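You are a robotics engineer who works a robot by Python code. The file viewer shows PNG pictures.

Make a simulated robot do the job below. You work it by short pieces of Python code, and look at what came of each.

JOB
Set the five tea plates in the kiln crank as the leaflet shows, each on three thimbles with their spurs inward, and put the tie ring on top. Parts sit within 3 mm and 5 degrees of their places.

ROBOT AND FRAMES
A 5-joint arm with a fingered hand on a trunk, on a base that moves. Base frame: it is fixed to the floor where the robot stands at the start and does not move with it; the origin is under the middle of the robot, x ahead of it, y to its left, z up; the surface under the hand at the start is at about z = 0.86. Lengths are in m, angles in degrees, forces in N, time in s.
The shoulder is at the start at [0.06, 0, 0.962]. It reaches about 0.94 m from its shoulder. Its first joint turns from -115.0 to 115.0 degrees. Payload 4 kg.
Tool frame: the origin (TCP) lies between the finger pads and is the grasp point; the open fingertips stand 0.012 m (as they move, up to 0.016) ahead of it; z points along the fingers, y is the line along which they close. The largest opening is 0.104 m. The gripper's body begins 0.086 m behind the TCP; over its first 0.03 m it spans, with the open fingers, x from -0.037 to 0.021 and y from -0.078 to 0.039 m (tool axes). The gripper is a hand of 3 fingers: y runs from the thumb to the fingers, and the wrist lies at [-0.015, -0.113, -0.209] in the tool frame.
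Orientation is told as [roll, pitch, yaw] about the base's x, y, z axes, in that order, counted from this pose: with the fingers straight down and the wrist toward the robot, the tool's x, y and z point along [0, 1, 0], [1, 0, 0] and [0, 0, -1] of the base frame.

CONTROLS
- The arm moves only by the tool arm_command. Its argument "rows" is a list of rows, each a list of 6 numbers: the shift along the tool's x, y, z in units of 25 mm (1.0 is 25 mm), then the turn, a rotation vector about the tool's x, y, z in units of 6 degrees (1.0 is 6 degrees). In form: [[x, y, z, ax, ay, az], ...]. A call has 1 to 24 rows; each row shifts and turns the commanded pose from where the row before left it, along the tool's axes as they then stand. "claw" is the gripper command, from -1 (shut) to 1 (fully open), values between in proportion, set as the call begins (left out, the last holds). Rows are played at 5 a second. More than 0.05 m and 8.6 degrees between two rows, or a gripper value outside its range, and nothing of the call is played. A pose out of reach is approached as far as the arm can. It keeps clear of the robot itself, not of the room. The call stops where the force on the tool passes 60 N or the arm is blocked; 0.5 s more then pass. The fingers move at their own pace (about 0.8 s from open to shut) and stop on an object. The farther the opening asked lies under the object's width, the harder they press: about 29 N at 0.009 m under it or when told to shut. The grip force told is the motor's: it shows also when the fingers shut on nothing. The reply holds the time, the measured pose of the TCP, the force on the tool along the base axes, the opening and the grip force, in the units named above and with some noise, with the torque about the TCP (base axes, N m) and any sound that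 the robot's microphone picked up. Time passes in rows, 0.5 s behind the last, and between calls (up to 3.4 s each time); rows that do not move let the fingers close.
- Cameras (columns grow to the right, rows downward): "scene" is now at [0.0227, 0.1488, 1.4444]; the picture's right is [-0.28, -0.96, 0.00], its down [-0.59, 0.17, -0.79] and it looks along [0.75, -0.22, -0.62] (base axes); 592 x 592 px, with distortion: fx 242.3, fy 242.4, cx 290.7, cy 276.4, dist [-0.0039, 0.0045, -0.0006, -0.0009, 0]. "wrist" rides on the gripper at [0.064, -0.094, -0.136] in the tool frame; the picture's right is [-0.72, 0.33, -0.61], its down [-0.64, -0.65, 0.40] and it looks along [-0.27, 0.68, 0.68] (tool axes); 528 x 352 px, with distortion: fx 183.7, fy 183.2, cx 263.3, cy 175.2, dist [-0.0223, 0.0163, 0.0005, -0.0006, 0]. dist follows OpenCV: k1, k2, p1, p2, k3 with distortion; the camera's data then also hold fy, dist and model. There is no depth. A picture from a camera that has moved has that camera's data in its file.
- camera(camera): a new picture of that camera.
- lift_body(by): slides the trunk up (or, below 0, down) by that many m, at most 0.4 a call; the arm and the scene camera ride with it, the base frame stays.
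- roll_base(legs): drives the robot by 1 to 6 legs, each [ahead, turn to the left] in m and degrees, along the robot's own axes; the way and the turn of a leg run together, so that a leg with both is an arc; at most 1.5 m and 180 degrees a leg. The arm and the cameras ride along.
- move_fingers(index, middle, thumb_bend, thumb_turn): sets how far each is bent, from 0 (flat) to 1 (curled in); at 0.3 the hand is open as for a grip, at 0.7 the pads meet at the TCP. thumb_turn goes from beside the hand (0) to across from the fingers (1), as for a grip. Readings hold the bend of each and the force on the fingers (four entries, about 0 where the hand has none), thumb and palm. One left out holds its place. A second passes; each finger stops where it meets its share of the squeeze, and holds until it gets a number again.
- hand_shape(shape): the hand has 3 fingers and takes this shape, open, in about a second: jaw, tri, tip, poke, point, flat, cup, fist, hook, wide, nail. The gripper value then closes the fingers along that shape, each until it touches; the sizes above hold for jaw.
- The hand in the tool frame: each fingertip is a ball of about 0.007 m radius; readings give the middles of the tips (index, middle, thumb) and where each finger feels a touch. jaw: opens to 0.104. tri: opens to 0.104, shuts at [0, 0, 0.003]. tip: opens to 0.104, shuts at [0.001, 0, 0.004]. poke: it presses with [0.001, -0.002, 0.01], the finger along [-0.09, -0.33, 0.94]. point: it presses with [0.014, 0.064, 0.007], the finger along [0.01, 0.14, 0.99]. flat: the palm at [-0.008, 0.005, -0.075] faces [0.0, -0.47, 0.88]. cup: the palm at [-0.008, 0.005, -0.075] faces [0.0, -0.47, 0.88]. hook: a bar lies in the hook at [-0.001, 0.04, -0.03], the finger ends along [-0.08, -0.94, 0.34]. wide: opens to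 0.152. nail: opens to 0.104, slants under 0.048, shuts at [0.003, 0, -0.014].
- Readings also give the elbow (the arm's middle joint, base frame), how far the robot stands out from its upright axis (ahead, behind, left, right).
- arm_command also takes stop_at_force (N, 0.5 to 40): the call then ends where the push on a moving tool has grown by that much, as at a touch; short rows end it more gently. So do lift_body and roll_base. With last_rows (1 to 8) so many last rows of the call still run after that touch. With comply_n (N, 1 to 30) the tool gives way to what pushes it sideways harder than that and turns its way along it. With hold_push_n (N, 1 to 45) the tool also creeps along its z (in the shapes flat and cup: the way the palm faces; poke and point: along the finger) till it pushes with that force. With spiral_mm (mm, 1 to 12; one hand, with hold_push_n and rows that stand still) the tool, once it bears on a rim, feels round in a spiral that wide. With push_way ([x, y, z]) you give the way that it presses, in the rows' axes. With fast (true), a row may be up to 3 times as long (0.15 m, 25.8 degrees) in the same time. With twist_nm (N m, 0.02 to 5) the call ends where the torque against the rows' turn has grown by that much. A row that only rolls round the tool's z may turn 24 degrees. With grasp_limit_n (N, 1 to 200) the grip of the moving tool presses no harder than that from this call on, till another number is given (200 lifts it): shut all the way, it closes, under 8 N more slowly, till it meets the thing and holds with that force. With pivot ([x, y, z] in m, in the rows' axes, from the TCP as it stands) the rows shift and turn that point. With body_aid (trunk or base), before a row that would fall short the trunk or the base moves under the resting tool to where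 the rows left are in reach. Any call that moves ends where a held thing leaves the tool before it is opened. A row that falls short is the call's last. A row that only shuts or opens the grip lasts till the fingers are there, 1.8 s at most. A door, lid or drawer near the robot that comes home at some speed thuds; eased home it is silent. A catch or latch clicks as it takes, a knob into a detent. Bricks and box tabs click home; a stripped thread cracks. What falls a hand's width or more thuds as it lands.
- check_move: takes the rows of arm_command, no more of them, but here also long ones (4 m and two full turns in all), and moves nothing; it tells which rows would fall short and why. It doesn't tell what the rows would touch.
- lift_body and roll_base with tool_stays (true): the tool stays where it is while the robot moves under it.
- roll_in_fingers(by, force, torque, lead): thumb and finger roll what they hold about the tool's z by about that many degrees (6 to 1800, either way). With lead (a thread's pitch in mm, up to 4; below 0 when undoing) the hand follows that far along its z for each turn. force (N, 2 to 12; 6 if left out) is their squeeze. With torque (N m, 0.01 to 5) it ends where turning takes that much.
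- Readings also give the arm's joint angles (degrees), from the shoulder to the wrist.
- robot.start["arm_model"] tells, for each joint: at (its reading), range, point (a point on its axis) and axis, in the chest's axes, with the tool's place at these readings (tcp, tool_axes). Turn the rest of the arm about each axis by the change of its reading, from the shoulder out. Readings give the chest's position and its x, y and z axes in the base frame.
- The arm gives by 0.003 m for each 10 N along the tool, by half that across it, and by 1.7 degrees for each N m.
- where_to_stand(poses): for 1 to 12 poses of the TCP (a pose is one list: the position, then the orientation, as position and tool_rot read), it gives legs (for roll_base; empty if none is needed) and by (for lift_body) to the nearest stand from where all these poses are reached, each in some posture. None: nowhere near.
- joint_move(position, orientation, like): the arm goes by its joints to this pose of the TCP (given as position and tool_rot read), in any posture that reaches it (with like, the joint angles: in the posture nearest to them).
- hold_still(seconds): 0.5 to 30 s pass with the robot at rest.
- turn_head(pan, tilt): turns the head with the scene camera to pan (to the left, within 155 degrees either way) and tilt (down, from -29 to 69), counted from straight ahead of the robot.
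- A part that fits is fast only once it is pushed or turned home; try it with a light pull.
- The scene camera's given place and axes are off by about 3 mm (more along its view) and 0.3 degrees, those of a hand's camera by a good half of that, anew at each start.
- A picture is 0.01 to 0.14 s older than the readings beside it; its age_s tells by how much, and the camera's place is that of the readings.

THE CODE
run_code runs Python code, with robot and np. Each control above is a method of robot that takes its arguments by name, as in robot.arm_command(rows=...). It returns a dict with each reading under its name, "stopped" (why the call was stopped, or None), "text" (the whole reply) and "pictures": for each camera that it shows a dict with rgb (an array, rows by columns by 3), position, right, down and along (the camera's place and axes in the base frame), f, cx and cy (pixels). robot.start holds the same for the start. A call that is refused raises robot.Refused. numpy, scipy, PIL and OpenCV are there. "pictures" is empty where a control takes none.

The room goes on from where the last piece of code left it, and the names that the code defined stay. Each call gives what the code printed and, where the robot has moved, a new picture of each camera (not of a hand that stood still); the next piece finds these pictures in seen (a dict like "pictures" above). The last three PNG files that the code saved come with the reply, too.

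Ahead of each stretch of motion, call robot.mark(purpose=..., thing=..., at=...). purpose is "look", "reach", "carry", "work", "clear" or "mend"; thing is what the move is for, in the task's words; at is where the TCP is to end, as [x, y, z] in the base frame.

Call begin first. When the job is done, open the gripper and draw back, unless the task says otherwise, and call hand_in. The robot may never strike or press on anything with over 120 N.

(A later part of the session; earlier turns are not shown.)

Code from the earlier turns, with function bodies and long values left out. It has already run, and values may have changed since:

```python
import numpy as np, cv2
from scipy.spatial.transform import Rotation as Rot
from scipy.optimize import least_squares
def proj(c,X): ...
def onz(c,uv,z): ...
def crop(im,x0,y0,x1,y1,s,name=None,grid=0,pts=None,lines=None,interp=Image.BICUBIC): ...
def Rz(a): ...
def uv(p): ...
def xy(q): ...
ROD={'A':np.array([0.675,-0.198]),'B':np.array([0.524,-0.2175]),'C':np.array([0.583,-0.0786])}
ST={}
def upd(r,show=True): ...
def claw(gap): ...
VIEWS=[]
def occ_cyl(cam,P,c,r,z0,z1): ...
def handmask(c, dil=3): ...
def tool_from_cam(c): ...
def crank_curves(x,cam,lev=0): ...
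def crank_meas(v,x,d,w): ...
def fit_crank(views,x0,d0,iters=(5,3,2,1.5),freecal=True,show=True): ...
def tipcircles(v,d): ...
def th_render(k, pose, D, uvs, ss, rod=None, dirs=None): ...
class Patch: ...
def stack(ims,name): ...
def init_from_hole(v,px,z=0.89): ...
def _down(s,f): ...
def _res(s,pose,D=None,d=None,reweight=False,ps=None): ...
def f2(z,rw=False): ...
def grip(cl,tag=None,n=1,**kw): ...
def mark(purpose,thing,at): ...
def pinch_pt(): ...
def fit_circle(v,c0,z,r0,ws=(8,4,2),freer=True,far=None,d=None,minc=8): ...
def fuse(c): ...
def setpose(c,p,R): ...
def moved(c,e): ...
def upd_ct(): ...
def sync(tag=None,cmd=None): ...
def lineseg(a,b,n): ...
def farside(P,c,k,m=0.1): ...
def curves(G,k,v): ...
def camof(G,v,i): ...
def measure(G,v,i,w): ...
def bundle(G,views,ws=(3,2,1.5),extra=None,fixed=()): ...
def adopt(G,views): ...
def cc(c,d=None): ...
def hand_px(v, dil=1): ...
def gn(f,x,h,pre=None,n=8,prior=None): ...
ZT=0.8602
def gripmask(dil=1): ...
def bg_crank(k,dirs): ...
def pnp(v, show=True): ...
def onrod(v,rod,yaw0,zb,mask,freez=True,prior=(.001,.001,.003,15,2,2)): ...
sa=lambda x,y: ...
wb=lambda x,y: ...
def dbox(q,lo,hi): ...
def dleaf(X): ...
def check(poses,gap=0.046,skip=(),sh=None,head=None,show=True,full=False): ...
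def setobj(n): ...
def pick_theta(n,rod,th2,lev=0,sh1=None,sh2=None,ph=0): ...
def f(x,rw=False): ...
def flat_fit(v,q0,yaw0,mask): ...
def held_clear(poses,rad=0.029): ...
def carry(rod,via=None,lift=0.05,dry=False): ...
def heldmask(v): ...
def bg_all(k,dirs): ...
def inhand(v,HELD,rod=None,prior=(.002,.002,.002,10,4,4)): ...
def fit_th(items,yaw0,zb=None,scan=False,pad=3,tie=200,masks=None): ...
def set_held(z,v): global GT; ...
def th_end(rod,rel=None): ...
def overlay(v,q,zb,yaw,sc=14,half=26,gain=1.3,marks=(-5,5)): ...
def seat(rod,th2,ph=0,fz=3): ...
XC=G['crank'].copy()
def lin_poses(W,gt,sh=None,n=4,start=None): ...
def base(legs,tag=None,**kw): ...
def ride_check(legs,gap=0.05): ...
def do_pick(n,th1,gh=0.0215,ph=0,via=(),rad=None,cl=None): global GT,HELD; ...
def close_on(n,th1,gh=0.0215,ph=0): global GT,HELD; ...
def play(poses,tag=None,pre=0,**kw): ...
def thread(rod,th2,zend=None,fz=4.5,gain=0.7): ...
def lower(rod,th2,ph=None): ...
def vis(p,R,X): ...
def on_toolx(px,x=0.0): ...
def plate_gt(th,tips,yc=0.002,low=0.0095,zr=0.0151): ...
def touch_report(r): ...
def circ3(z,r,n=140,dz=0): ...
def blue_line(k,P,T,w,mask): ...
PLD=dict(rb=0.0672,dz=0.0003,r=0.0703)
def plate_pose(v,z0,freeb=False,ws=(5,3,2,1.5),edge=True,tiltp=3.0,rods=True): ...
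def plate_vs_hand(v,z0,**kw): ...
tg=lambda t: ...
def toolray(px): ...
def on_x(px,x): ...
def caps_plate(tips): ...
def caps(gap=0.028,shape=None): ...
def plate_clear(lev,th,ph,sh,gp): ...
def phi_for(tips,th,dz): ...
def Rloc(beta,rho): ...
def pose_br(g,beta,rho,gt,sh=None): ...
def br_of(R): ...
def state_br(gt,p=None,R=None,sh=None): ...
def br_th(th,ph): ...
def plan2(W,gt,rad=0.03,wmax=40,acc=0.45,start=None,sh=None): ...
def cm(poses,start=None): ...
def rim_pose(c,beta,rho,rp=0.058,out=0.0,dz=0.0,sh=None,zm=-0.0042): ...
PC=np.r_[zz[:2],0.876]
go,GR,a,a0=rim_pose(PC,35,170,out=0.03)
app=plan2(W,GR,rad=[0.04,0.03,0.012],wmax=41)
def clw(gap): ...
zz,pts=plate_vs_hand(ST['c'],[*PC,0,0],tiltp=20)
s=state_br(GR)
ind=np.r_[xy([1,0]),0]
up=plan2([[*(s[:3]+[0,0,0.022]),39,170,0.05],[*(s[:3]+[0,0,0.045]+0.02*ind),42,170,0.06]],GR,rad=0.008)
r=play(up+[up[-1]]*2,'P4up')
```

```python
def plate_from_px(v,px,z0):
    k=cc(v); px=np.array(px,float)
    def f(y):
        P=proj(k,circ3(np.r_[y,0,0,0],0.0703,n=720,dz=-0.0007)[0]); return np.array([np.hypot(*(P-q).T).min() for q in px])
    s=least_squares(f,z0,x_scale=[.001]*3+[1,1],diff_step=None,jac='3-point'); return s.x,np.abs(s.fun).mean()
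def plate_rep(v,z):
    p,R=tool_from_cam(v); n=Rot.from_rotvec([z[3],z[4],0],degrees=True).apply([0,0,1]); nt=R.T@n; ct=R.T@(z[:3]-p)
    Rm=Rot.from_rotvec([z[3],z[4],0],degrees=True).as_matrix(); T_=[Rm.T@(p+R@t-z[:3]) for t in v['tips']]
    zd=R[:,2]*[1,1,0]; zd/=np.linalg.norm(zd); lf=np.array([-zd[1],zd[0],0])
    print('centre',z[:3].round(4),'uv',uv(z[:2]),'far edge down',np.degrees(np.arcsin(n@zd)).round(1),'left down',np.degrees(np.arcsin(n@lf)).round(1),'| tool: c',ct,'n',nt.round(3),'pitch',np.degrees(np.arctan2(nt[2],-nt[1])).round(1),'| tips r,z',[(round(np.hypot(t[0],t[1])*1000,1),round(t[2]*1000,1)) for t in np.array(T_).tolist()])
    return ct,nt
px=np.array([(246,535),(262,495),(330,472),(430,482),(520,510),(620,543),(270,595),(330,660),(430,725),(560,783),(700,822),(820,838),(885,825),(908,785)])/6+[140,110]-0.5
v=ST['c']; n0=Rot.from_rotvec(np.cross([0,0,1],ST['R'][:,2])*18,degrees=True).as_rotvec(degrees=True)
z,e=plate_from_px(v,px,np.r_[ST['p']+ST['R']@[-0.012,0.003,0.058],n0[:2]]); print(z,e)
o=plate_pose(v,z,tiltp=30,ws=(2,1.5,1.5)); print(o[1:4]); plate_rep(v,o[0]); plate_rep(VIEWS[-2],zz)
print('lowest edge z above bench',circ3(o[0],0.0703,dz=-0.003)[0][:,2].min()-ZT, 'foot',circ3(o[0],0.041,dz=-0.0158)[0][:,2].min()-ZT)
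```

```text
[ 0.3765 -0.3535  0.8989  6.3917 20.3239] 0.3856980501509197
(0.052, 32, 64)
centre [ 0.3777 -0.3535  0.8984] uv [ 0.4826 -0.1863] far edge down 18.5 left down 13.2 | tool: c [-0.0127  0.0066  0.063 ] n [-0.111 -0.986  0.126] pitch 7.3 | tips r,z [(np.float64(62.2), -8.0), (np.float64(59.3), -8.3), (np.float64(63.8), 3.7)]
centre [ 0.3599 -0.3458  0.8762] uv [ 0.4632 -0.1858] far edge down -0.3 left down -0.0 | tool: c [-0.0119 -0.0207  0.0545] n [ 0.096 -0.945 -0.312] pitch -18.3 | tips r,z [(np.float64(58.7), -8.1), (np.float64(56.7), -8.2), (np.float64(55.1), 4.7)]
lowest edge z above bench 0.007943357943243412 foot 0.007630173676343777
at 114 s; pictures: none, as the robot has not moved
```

```python
def blob(v,px,rad=3):
    g=v['rgb'][...,0]; x,y=np.round(px).astype(int); P=g[y-rad:y+rad+1,x-rad:x+rad+1]; w=np.clip(np.percentile(P,80)-P-25,0,None); Y,X=np.mgrid[y-rad:y+rad+1,x-rad:x+rad+1]
    return np.array([(w*X).sum(),(w*Y).sum()])/w.sum()
va,vb=VIEWS[-2],VIEWS[-1]; cv=lambda a:np.array(a)/6+[140,110]-0.5
pa_=[blob(va,cv(q),rr) for q,rr in (((325,855),4),((545,975),6),((762,932),4),((488,810),3),((618,750),3))]
pb_=[blob(vb,cv(q),rr) for q,rr in (((423,675),3),((612,760),5),((783,785),3),((550,660),2))]
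X=[np.ravel(onz(cc(va),np.array([q]),zz[2]+dz))-zz[:3] for q,dz in zip(pa_,(-0.0028,-0.0032,-0.0028,-0.0092))]; X=np.array(X); print(X,np.hypot(X[:,0],X[:,1]))
k=cc(vb); z=o[0].copy(); hm=handmask(vb,3)
for it in range(3):
    P,T_=circ3(z,PLD['rb']); e1,n1,ok1=blue_line(k,P,T_,1.5,hm)
    def f(y):
        Rm=Rot.from_rotvec([y[3],y[4],0],degrees=True).as_matrix()@Rz(y[5])
        return np.r_[((proj(k,circ3(y,PLD['rb'])[0])-e1)*n1).sum(1)[ok1],1.5*(proj(k,X[:3]@Rm.T+y[:3])-np.array(pb_[:3])).ravel()]
    s=least_squares(f,np.r_[z[:5],0],x_scale=[.001]*3+[1,1,1],loss='soft_l1',f_scale=0.3); z[:5]=s.x[:5]
print(s.x,ok1.sum(),s.fun[-6:].round(2),np.sqrt(np.diag(np.linalg.inv(s.jac.T@s.jac)))*0.2); plate_rep(vb,z)
stack([np.array(crop(np.clip(vb['rgb'],0,255),175,175,300,255,12,pts=list(e1[ok1])+pb_,lines=[proj(k,circ3(z,0.0703,dz=-0.0005)[0]),proj(k,circ3(z,0.0429,dz=-0.0092)[0])]))],'a.png')
```

```text
[[ 0.0181 -0.0493 -0.0028]
 [ 0.0501 -0.0099 -0.0032]
 [ 0.0339  0.0385 -0.0028]
 [ 0.0091 -0.0133 -0.0092]] [0.0525 0.051  0.0512 0.0161]
[ 0.3781 -0.3538  0.8982  7.3992 21.616  -0.6521] 32 [-0.19 -0.23  0.21  0.32 -0.05 -0.11] [0.0003 0.0003 0.0003 0.1162 0.1019 0.3046]
centre [ 0.3781 -0.3538  0.8982] uv [ 0.4831 -0.1865] far edge down 18.4 left down 13.0 | tool: c [-0.0128  0.0067  0.0636] n [-0.108 -0.986  0.124] pitch 7.2 | tips r,z [(np.float64(62.8), -7.8), (np.float64(59.9), -8.2), (np.float64(64.3), 3.8)]
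at 114 s; pictures: a.png
```

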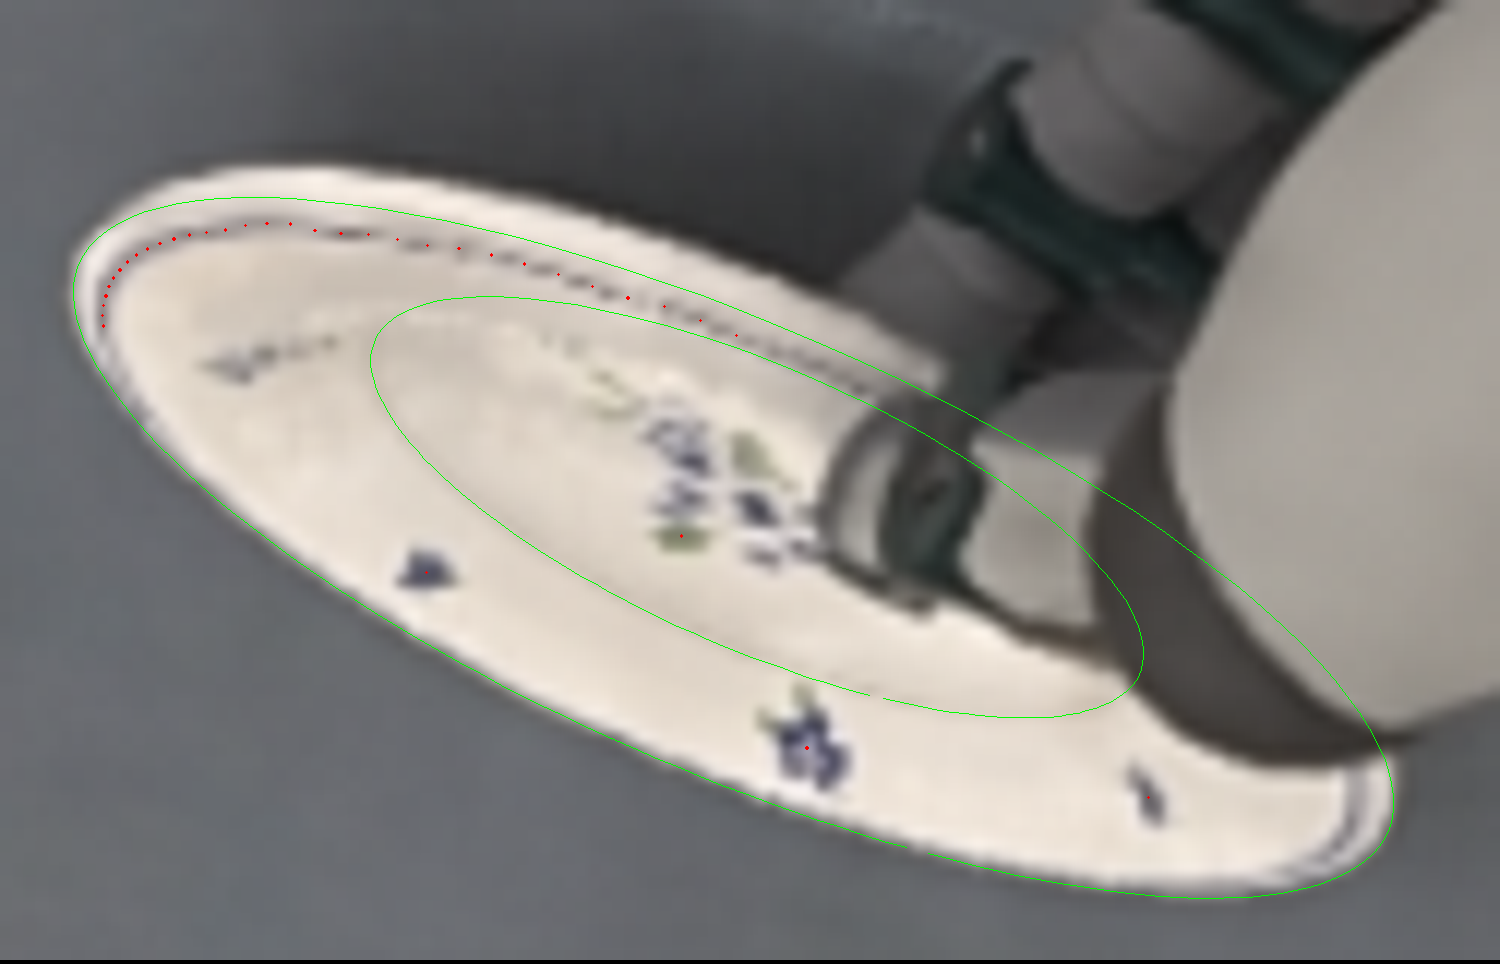

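```python
ZH=z.copy(); XF=X.copy()
r=robot.hold_still(seconds=0.6); upd(r); sync('P4hold'); touch_report(r); print(r.get('mean force'))
def plate_fit2(v,z0,yaw0=0,XF=None,ws=(2.5,1.5,1.5),rods=False):
    k=cc(v); y=np.r_[z0[:5],yaw0]; hm=handmask(v,3)
    for w in ws:
        P,T_=circ3(y,PLD['rb']); e1,n1,ok1=blue_line(k,P,T_,w,hm)
        if rods:
            for q in ROD.values(): ok1&=~occ_cyl(k,P,q,0.008,0.87,1.06)
        RM=lambda y:Rot.from_rotvec([y[3],y[4],0],degrees=True).as_matrix()@Rz(y[5])
        B=np.array([blob(v,q,4) for q in proj(k,XF@RM(y).T+y[:3])]) if XF is not None else None
        def f(y):
            return np.r_[((proj(k,circ3(y,PLD['rb'])[0])-e1)*n1).sum(1)[ok1],(1.5*(proj(k,XF@RM(y).T+y[:3])-B).ravel() if XF is not None else [y[5]-yaw0])]
        s=least_squares(f,y,x_scale=[.001]*3+[1,1,1],loss='soft_l1',f_scale=0.3); y=s.x
    return y,ok1.sum(),np.abs(s.fun).mean().round(3)
for v in VIEWS[-2:]:
    y,n_,e=plate_fit2(v,ZH,-0.65,XF[:3]); print(n_,e,y[5]); plate_rep(v,y)
stack([np.hstack([np.array(crop(np.clip(v['rgb'],0,255),175,175,300,255,7)) for v in VIEWS[-2:]])],'a.png')
```

```text
t 115.0 stop None p [0.3338, -0.3118, 0.9187] [30.4, 76.5, 156.7] F [0.5, -0.2, -0.8] [0.05, 0.06, 0.01] gap 0.0004 28.7
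ff [17.3, 11.0, 0.0, 0.1, 26.8, 0.1] bend [0.71, 0.7, 0.7, 1.0] gap 0.0004
[0.0063 0.0049 0.0033] [0.0062 0.001  0.0024] tip z 0.054 touch z 0.058
[-0.0111  0.0072  0.0029] [-0.0112  0.0028  0.0041] tip z 0.0498 touch z 0.0539
[-0.0009 -0.0063  0.0016] [-0.001  -0.0027  0.0022] tip z 0.0644 touch z 0.0608
[0.05, 0.33, -1.76]
32 0.127 -0.7366984965278998
centre [ 0.378  -0.3538  0.8984] uv [ 0.483  -0.1864] far edge down 18.3 left down 13.1 | tool: c [-0.0128  0.0065  0.0634] n [-0.109 -0.986  0.122] pitch 7.1 | tips r,z [(np.float64(62.6), -7.8), (np.float64(59.8), -8.2), (np.float64(64.2), 3.8)]
32 0.128 -0.6284345991200063
centre [ 0.3785 -0.354   0.8979] uv [ 0.4836 -0.1865] far edge down 18.5 left down 12.3 | tool: c [-0.0131  0.0068  0.064 ] n [-0.095 -0.988  0.125] pitch 7.2 | tips r,z [(np.float64(63.3), -7.6), (np.float64(60.5), -8.2), (np.float64(64.8), 4.0)]
at 115 s; pictures: scene, wrist, a.png
```

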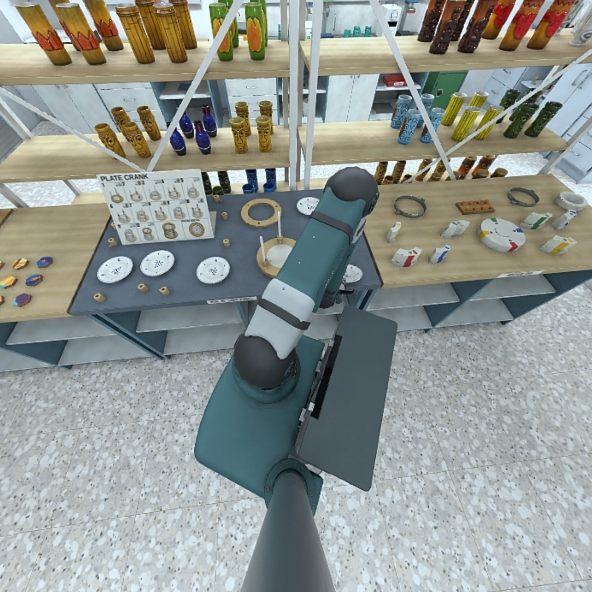

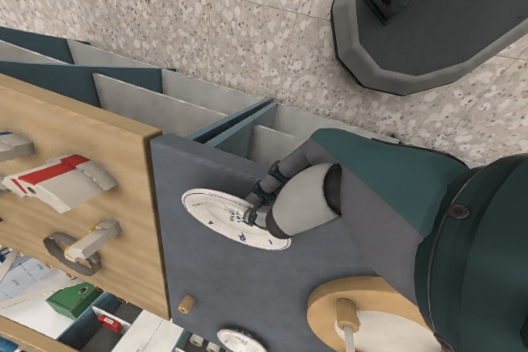

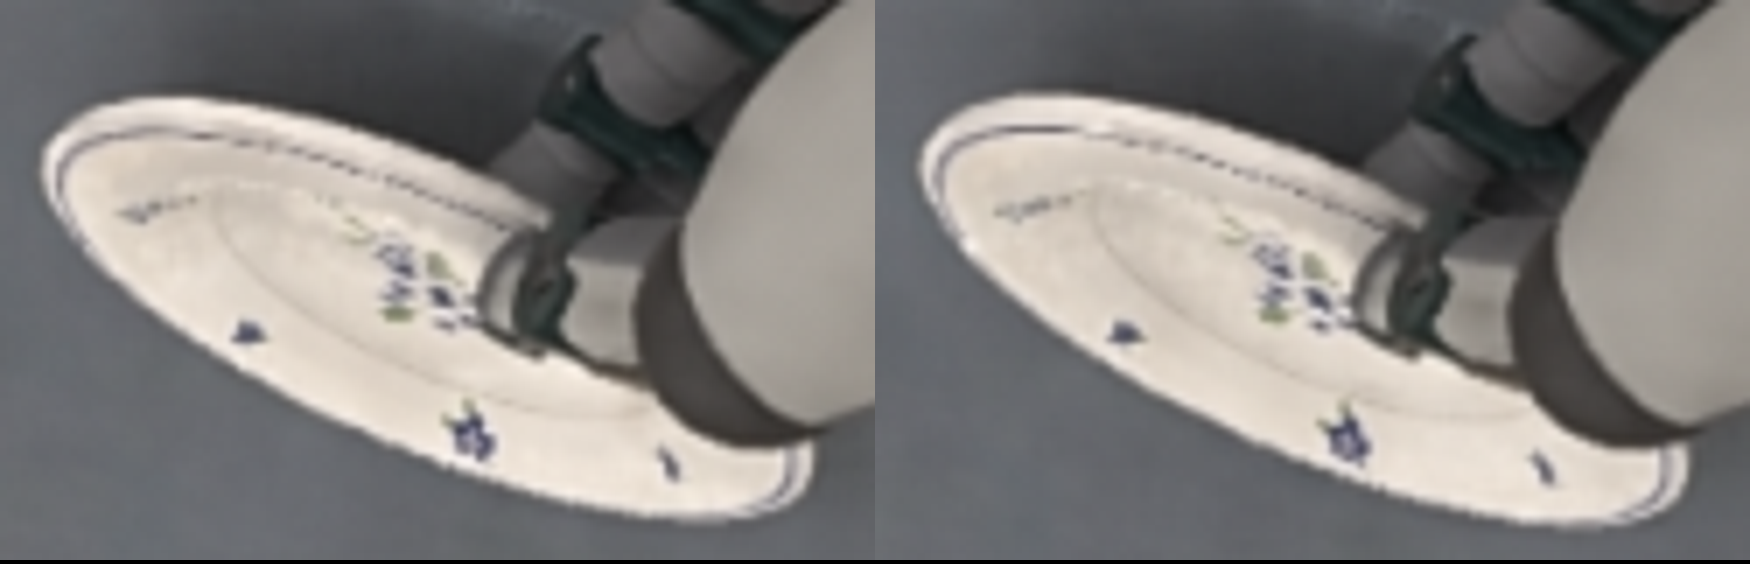

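```python
s=state_br(GR); gd=np.array([0.3188,-0.3077,0.8725])-0.007*ind
mark('mend','tea plate 1 (set back to grip anew)',gd)
dn=plan2([[*(gd+[0,0,0.038]),39,170,0.08],[*gd,30,170,0.06]],GR,rad=0.012)
print(len(dn))
r=play(dn,'P4down'); touch_report(r); print(r['fingertips'],state_br(GR))
zz,pts=plate_vs_hand(ST['c'],[*PC,0,0],tiltp=20); plate_rep(ST['c'],zz)
```

```text
6
t 116.6 F [-1.2, 0.5, 6.0] gap 0.0001 29.2  
  err mm [ 0.5 -0.6  0.8] deg [-0.39 -0.04  0.13]
ff [18.6, 9.5, 0.0, 0.0, 34.3, 0.0] bend [0.7, 0.7, 0.7, 1.0] gap 0.0001
[0.0057 0.0062 0.0037] [0.0068 0.0041 0.0011] tip z 0.0079 touch z 0.011
[-0.0147  0.006   0.0044] [-0.0136  0.0019  0.0028] tip z 0.006 touch z 0.0105
[ 0.0007 -0.0063  0.0024] [ 0.0011 -0.0019  0.0043] tip z 0.0195 touch z 0.0147
[[0.0057, 0.0062, 0.0037], [-0.0147, 0.006, 0.0044], [0.0007, -0.0063, 0.0024]] [  0.3128  -0.3057   0.8733  30.3699 169.6666]
plate [ 0.3551 -0.3497  0.8767] tilt [-0.7 -1.5] (0.051, 68, 111) in tool [-0.009  -0.0275  0.0576] | tips (above rim, out from touch) mm [(np.float64(-6.8), np.float64(-12.4)), (np.float64(-9.0), np.float64(-14.8)), (np.float64(4.5), np.float64(-17.6))]
centre [ 0.3551 -0.3497  0.8767] uv [ 0.4603 -0.1912] far edge down -1.4 left down -0.8 | tool: c [-0.009  -0.0275  0.0576] n [ 0.103 -0.905 -0.412] pitch -24.5 | tips r,z [(np.float64(64.9), -6.8), (np.float64(62.5), -9.0), (np.float64(59.7), 4.5)]
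at 117 s; pictures: scene, wrist
```

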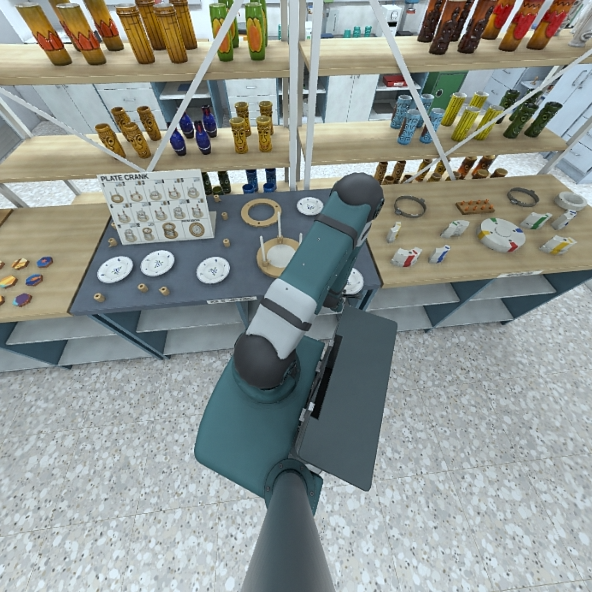

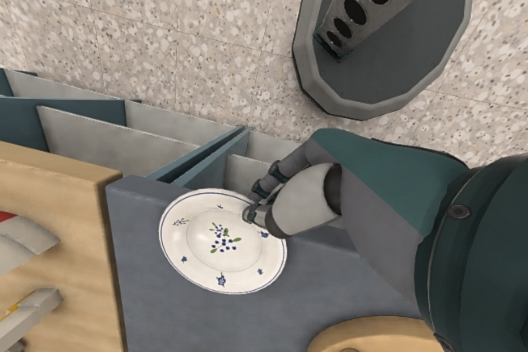

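```python
s=state_br(GR); PC=np.r_[zz[:2],0.876]
poses=[pose_br(s[:3]+[0,0,dz],s[3],170,GR)[:2] for dz in (0.0005,0.006,0.018,0.026)]
r=play(poses,'P4open',claw=clw(0.08)); print(r['fingertips'],r['bend'])
r=robot.move_fingers(thumb_bend=0.85); upd(r); sync('th85'); print(r['fingertips'],r['bend']); touch_report(r)
zz,pts=plate_vs_hand(ST['c'],[*PC,0,0],tiltp=20); plate_rep(ST['c'],zz)
stack([np.array(crop(np.clip(ST['c']['rgb']*1.1,0,255),140,110,360,310,6,pts=list(pts[::3])))],'a.png')
```

```text
t 119.1 F [0.7, -0.5, 0.6] gap 0.0768 0.2  
  err mm [ 0.5 -0.4 -1.1] deg [0.58 0.31 0.28]
[[0.0062, 0.0531, 0.0019], [-0.0093, 0.0451, 0.0039], [-0.0006, -0.0488, 0.0029]] [0.36, 0.4, 0.42, 0.99]
t 120.2 stop None p [0.3105, -0.304, 0.8993] [12.1, 65.8, 137.4] F [-0.1, -0.1, 0.2] [-0.02, 0.01, 0.0] gap 0.0176 0.1
[[0.0062, 0.0472, 0.0045], [-0.0109, 0.0467, 0.0049], [0.0092, 0.0181, -0.0113]] [0.39, 0.39, 0.86, 1.0]
ff [0.1, 0.1, 0.1, 0.1, 0.0, 0.0] bend [0.39, 0.39, 0.86, 1.0] gap 0.0176
plate [ 0.3551 -0.3511  0.8759] tilt [-0.2 -0.2] (0.034, 55, 104) in tool [-0.0101 -0.005   0.068 ] | tips (above rim, out from touch) mm [(np.float64(-20.4), np.float64(4.0)), (np.float64(-21.6), np.float64(1.4)), (np.float64(12.7), np.float64(6.6))]
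centre [ 0.3551 -0.3511  0.8759] uv [ 0.4608 -0.1925] far edge down -0.3 left down -0.1 | tool: c [-0.0101 -0.005   0.068 ] n [ 0.088 -0.91  -0.404] pitch -23.9 | tips r,z [(np.float64(81.3), -20.4), (np.float64(78.7), -21.6), (np.float64(83.9), 12.7)]
at 120 s; pictures: scene, wrist, a.png
```

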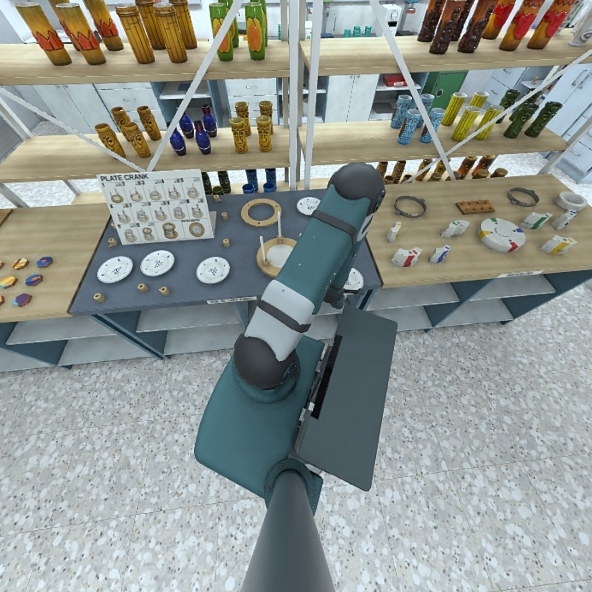

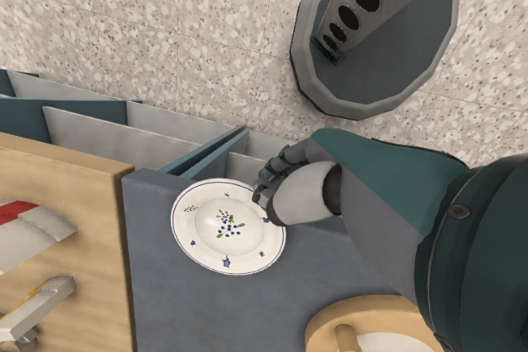

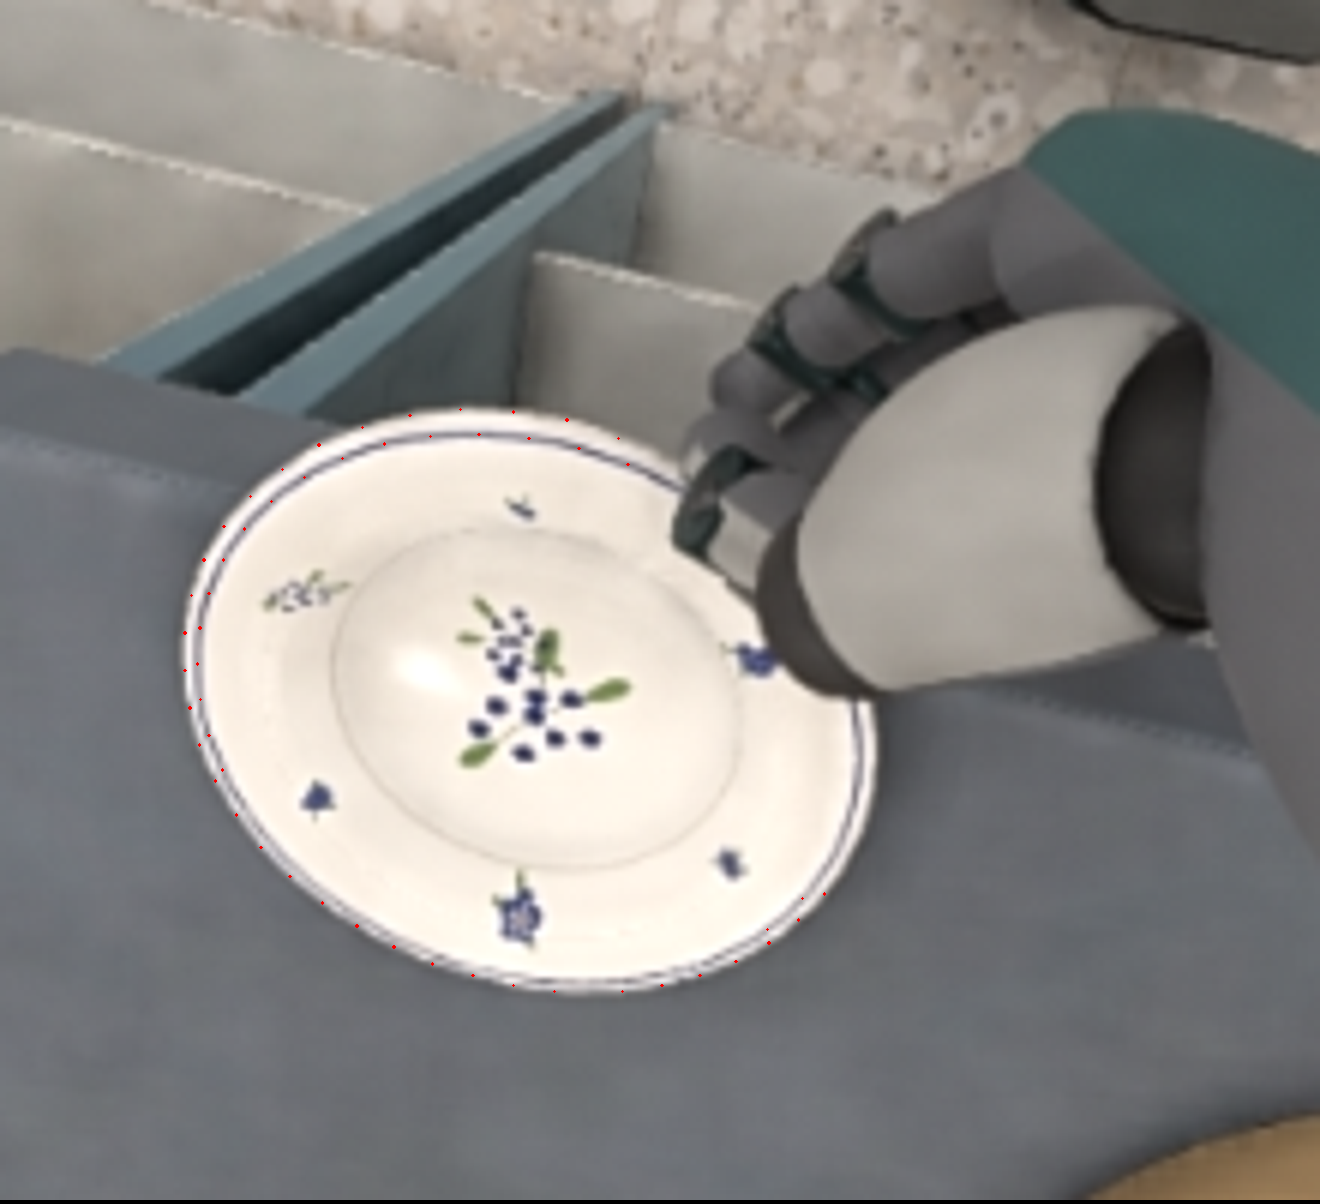

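```python
s=state_br(GR); zd=ST['R'][:,2]*[1,1,0]; zd/=np.linalg.norm(zd)
gn_=s[:3]+0.0188*zd-[0,0,0.0052]
mark('reach','tea plate 1',gn_)
poses=plan2([[*(s[:3]+0.012*zd-[0,0,0.002]),30,170,0.05],[*gn_,30,170,0.04]],GR,rad=0.004)
r=play(poses,'P4g2a'); touch_report(r)
zz,pts=plate_vs_hand(ST['c'],[*PC,0,0],tiltp=20); plate_rep(ST['c'],zz)
```

```text
t 121.2 F [0.0, -0.5, 1.2] gap 0.0177 0.5  
  err mm [0.4 0.3 0.3] deg [-0.02 -0.21 -0.18]
ff [0.0, 0.1, 0.1, 0.1, 1.5, 0.1] bend [0.39, 0.39, 0.85, 1.0] gap 0.0177
[0.0062 0.0472 0.0045] -
[-0.0109  0.0467  0.0049] -
[ 0.0092  0.0181 -0.0113] [ 0.0065  0.0239 -0.0059] tip z 0.023 touch z 0.0153
plate [ 0.3558 -0.3512  0.8759] tilt [-0.2 -0.4] (0.039, 51, 98) in tool [-0.0105 -0.0018  0.0493] | tips (above rim, out from touch) mm [(np.float64(-25.4), np.float64(-13.8)), (np.float64(-26.6), np.float64(-17.2)), (np.float64(7.7), np.float64(-11.0))]
centre [ 0.3558 -0.3512  0.8759] uv [ 0.4614 -0.1923] far edge down -0.3 left down -0.2 | tool: c [-0.0105 -0.0018  0.0493] n [ 0.088 -0.913 -0.399] pitch -23.6 | tips r,z [(np.float64(63.5), -25.4), (np.float64(60.1), -26.6), (np.float64(66.3), 7.7)]
at 121 s; pictures: scene, wrist
```

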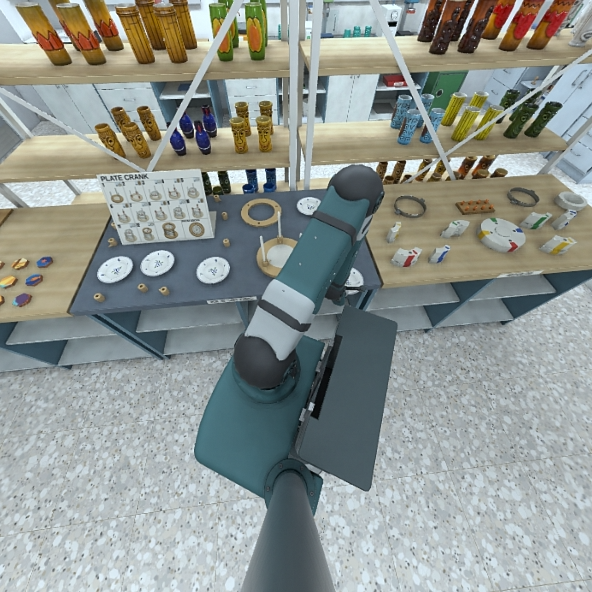

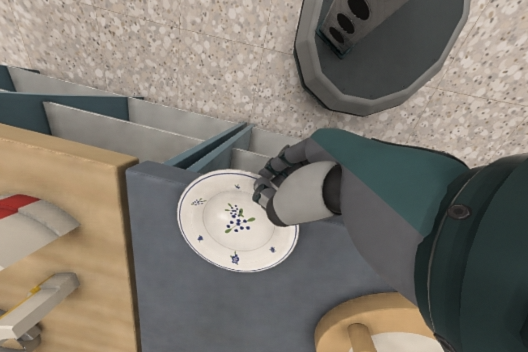

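```python
r=robot.move_fingers(index=0.70,middle=0.585); upd(r); sync('P4g2b'); print(r['fingertips'],r.get('mean force')); touch_report(r)
zz,pts=plate_vs_hand(ST['c'],[*PC,0,0],tiltp=20); plate_rep(ST['c'],zz)
stack([np.array(crop(np.clip(ST['c']['rgb']*1.1,0,255),140,110,360,310,6,pts=list(pts[::3])))],'a.png')
```

```text
t 122.5 stop None p [0.3201, -0.3191, 0.8946] [12.2, 66.3, 137.1] F [-0.4, -0.7, -1.1] [-0.03, 0.03, 0.0] gap 0.0044 19.9
[[0.0083, 0.0257, 0.0063], [-0.0105, 0.0235, 0.0047], [0.0046, 0.0145, -0.0096]] [-0.68, 0.29, 0.62]
ff [10.4, 9.8, 0.1, 0.1, 19.5, 0.1] bend [0.52, 0.57, 0.8, 1.0] gap 0.0044
[0.0083 0.0257 0.0063] [ 0.0095  0.025  -0.0061] tip z 0.0088 touch z 0.0144
[-0.0105  0.0235  0.0047] [-0.0109  0.0179  0.0051] tip z 0.0099 touch z 0.0148
[ 0.0046  0.0145 -0.0096] [ 0.0013  0.0182 -0.003 ] tip z 0.025 touch z 0.0187
plate [ 0.3577 -0.3551  0.878 ] tilt [ 2.3 -1.2] (0.042, 58, 100) in tool [-0.0102 -0.0056  0.0524] | tips (above rim, out from touch) mm [(np.float64(-9.3), np.float64(-19.3)), (np.float64(-9.1), np.float64(-22.1)), (np.float64(6.4), np.float64(-10.8))]
centre [ 0.3577 -0.3551  0.878 ] uv [ 0.4647 -0.1952] far edge down 1.2 left down -2.3 | tool: c [-0.0102 -0.0056  0.0524] n [ 0.125 -0.92  -0.373] pitch -22.1 | tips r,z [(np.float64(58.0), -9.3), (np.float64(55.2), -9.1), (np.float64(66.5), 6.4)]
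at 122 s; pictures: scene, wrist, a.png
```

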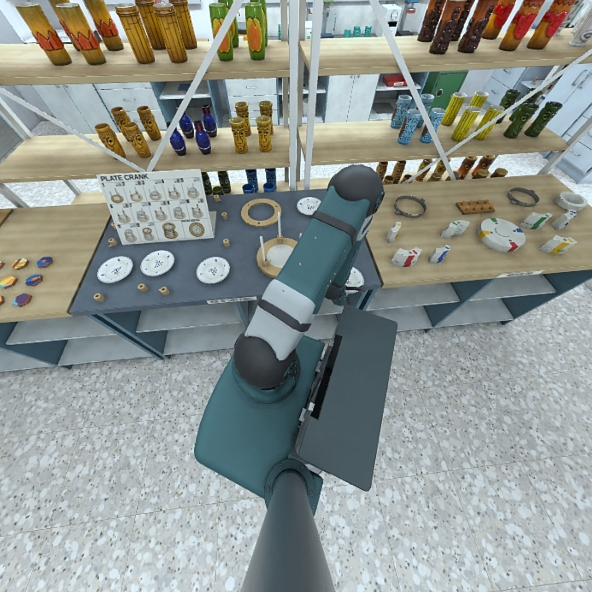

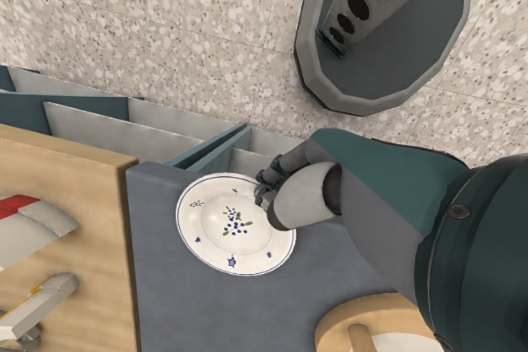

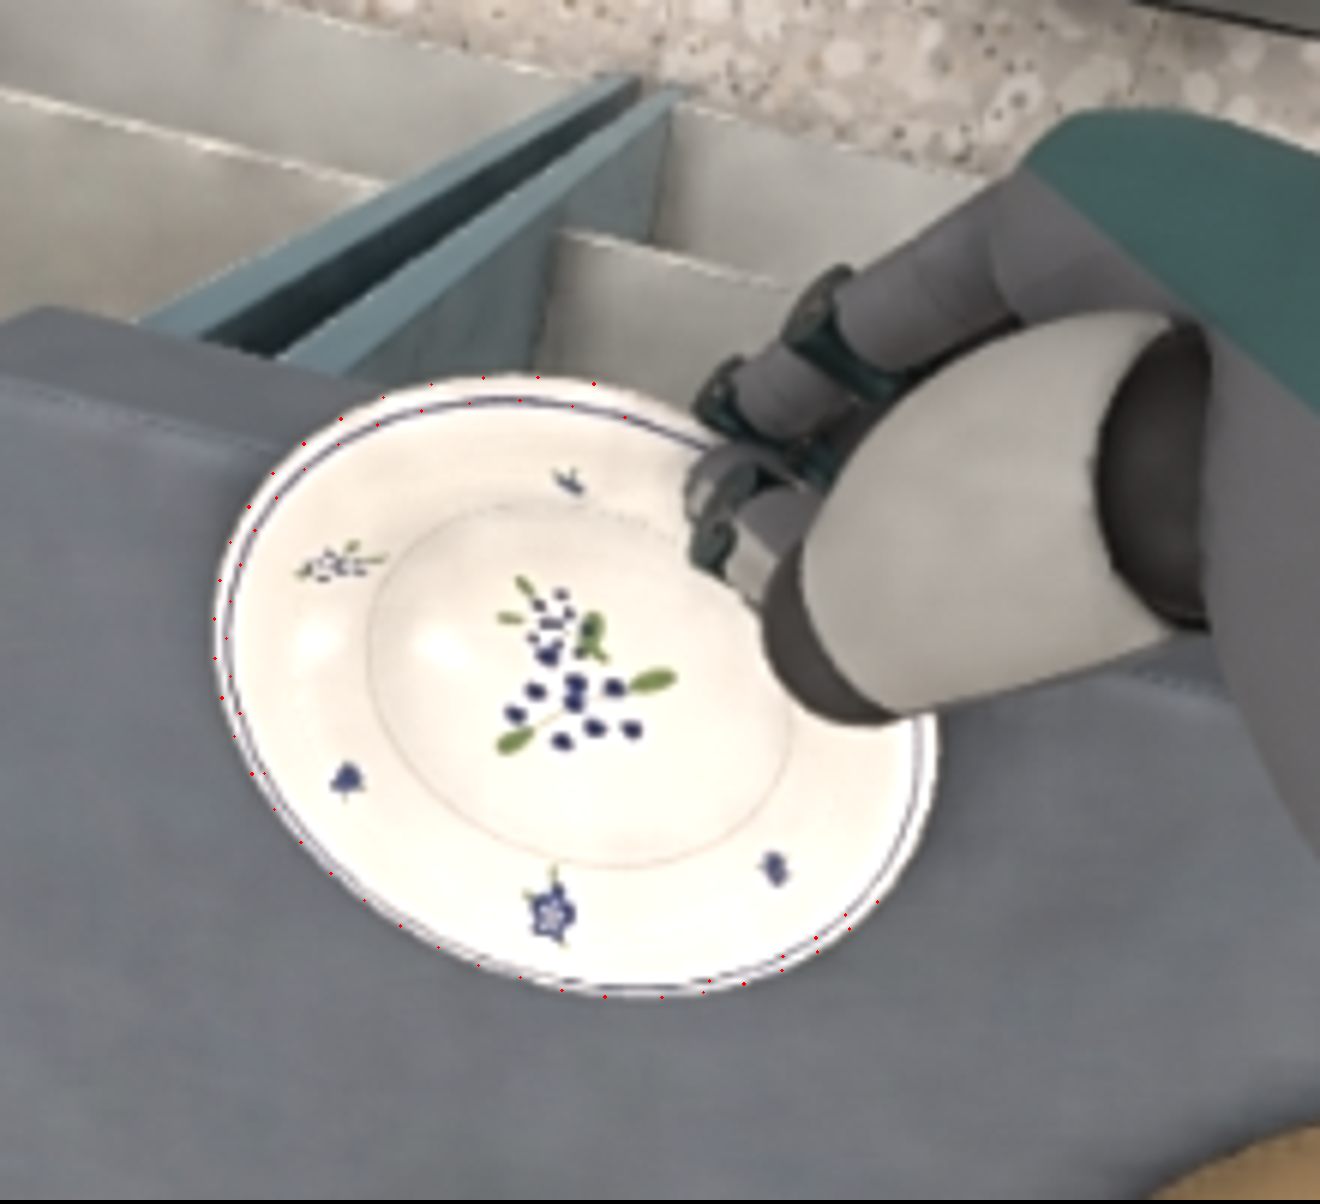

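```python
s=state_br(GR); print(s)
mark('carry','tea plate 1',np.r_[XC[:2]-0.05*xy([1,0]),0.92])
up=plan2([[*(s[:3]+[0,0,0.022]),31,170,0.05]],GR)
r=play(up,'P4g2c'); touch_report(r); print(r['fingertips'])
y,n_,e=plate_fit2(ST['c'],zz+[0,0,0.021,0,0],ws=(5,3,2,1.5)); print(n_,e); plate_rep(ST['c'],y)
o=plate_pose(ST['c'],y[:5],tiltp=20); plate_rep(ST['c'],o[0]); zz=o[0][:5]
stack([np.array(crop(np.clip(ST['c']['rgb']*1.1,0,255),140,110,360,310,6,pts=list(o[4][::3])))],'a.png')
```

```text
[  0.3236  -0.3216   0.8929  30.1246 170.4552]
t 123.7 F [0.0, 0.0, -1.3] gap 0.0044 18.2  
  err mm [ 0.2 -1.2  0. ] deg [-0.12 -0.12 -0.16]
ff [10.8, 8.5, 0.1, 0.1, 17.3, 0.0] bend [0.52, 0.58, 0.8, 1.0] gap 0.0044
[0.0083 0.0257 0.0063] [ 0.0097  0.0257 -0.0055] tip z 0.0307 touch z 0.0353
[-0.011   0.0229  0.0032] [-0.0075  0.0198  0.0091] tip z 0.0328 touch z 0.0337
[ 0.0051  0.0153 -0.0075] [ 0.002   0.0186 -0.0039] tip z 0.0453 touch z 0.0406
[[0.0083, 0.0257, 0.0063], [-0.011, 0.0229, 0.0032], [0.0051, 0.0153, -0.0075]]
54 0.061
centre [ 0.3571 -0.3574  0.8967] uv [ 0.465  -0.1976] far edge down 4.9 left down -5.9 | tool: c [-0.0092 -0.0018  0.0541] n [ 0.193 -0.936 -0.293] pitch -17.4 | tips r,z [(np.float64(57.3), -8.3), (np.float64(56.0), -8.5), (np.float64(65.4), 4.8)]
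centre [ 0.3571 -0.3572  0.8968] uv [ 0.4649 -0.1974] far edge down 4.8 left down -5.8 | tool: c [-0.0093 -0.0018  0.054 ] n [ 0.191 -0.936 -0.297] pitch -17.6 | tips r,z [(np.float64(57.2), -8.2), (np.float64(55.8), -8.4), (np.float64(65.2), 5.0)]
at 124 s; pictures: scene, wrist, a.png
```

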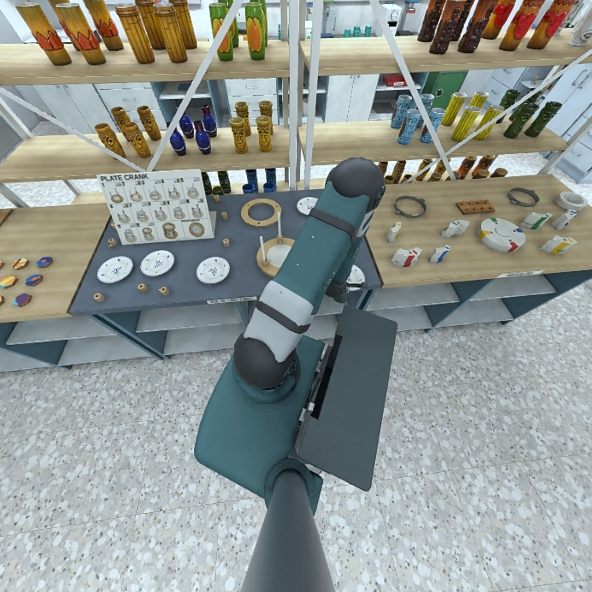

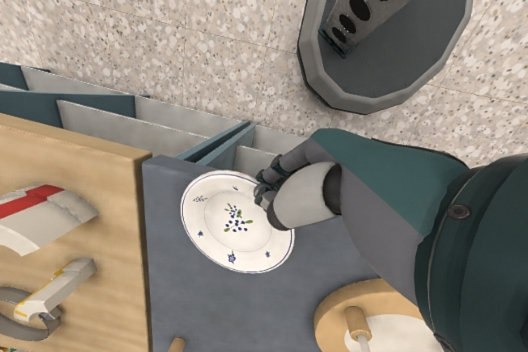

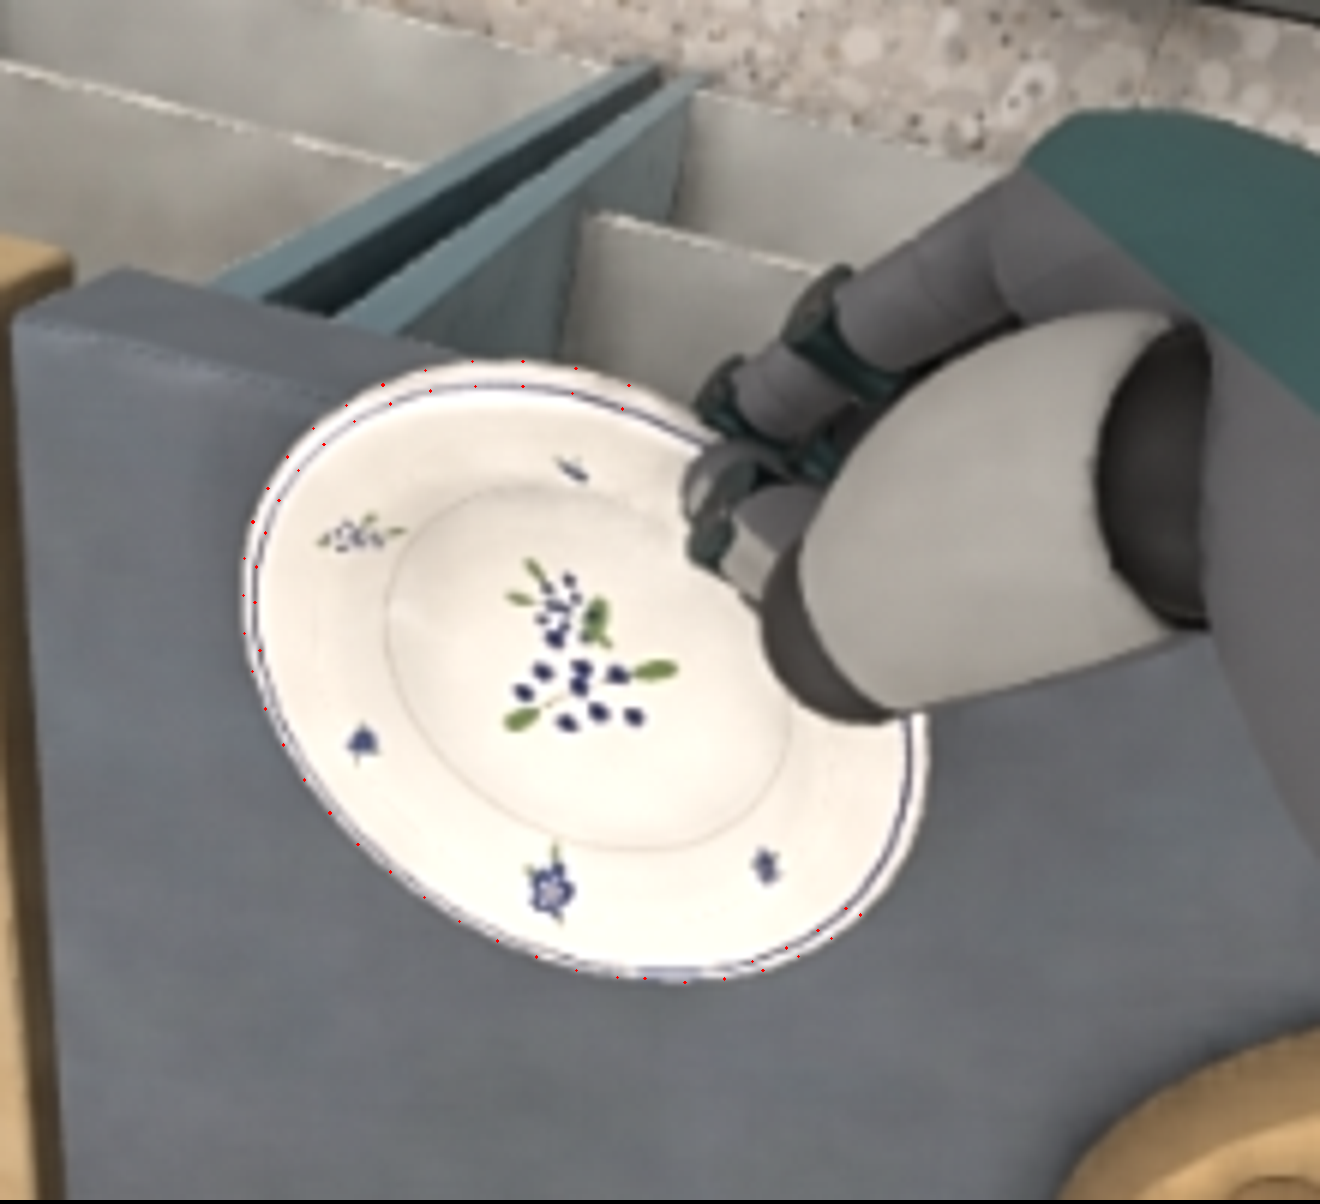

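```python
def level_br(nt,b0=35,r0=165):
    s=least_squares(lambda y:(Rloc(y[0],y[1])@nt)[:2],[b0,r0]); return s.x
CT,NT=plate_rep(ST['c'],zz); bl,rl=level_br(NT); print(bl,rl)
s=state_br(CT); print(s)
tg_=np.r_[xy([0.505,-0.165]),0.935]
mv=plan2([[s[0],s[1],s[2]+0.02,bl-1,rl+2,0.06],[*tg_,bl,rl,0.08]],CT,rad=0.012)
r=play(mv,'P4g2d'); touch_report(r); print(r['fingertips'])
o=plate_pose(ST['c'],[*tg_,0,0],tiltp=20); zz=o[0][:5]; print(o[1:4]); CT,NT=plate_rep(ST['c'],zz)
stack([np.array(crop(np.clip(ST['c']['rgb']*1.1,0,255),140,110,360,310,6,pts=list(o[4][::3])))],'a.png')
```

```text
centre [ 0.3571 -0.3572  0.8968] uv [ 0.4649 -0.1974] far edge down 4.8 left down -5.8 | tool: c [-0.0093 -0.0018  0.054 ] n [ 0.191 -0.936 -0.297] pitch -17.6 | tips r,z [(np.float64(57.2), -8.2), (np.float64(55.8), -8.4), (np.float64(65.2), 5.0)]
36.86899136747197 161.40856433055805
[  0.3571  -0.3572   0.8968  31.1604 170.1334]
t 125.3 F [-1.0, 0.0, -1.7] gap 0.0043 18.4  
  err mm [0.9 0.1 0. ] deg [0.08 0.12 0.17]
ff [10.7, 8.9, 0.0, 0.1, 17.2, 0.0] bend [0.52, 0.58, 0.8, 1.0] gap 0.0043
[0.0083 0.0257 0.0063] [ 0.0096  0.0245 -0.0055] tip z 0.0666 touch z 0.0715
[-0.011   0.0229  0.0032] [-0.0084  0.0203  0.008 ] tip z 0.0664 touch z 0.0679
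[ 0.0063  0.0145 -0.0078] [ 0.0031  0.019  -0.0048] tip z 0.0809 touch z 0.0752
[[0.0083, 0.0257, 0.0063], [-0.011, 0.0229, 0.0032], [0.0063, 0.0145, -0.0078]]
(0.047, 53, 101)
centre [ 0.4075 -0.342   0.9347] uv [ 0.5059 -0.1645] far edge down 0.6 left down -0.4 | tool: c [-0.0093 -0.0017  0.0541] n [ 0.199 -0.936 -0.289] pitch -17.2 | tips r,z [(np.float64(57.3), -8.3), (np.float64(55.9), -8.6), (np.float64(65.6), 5.9)]
at 125 s; pictures: scene, wrist, a.png
```

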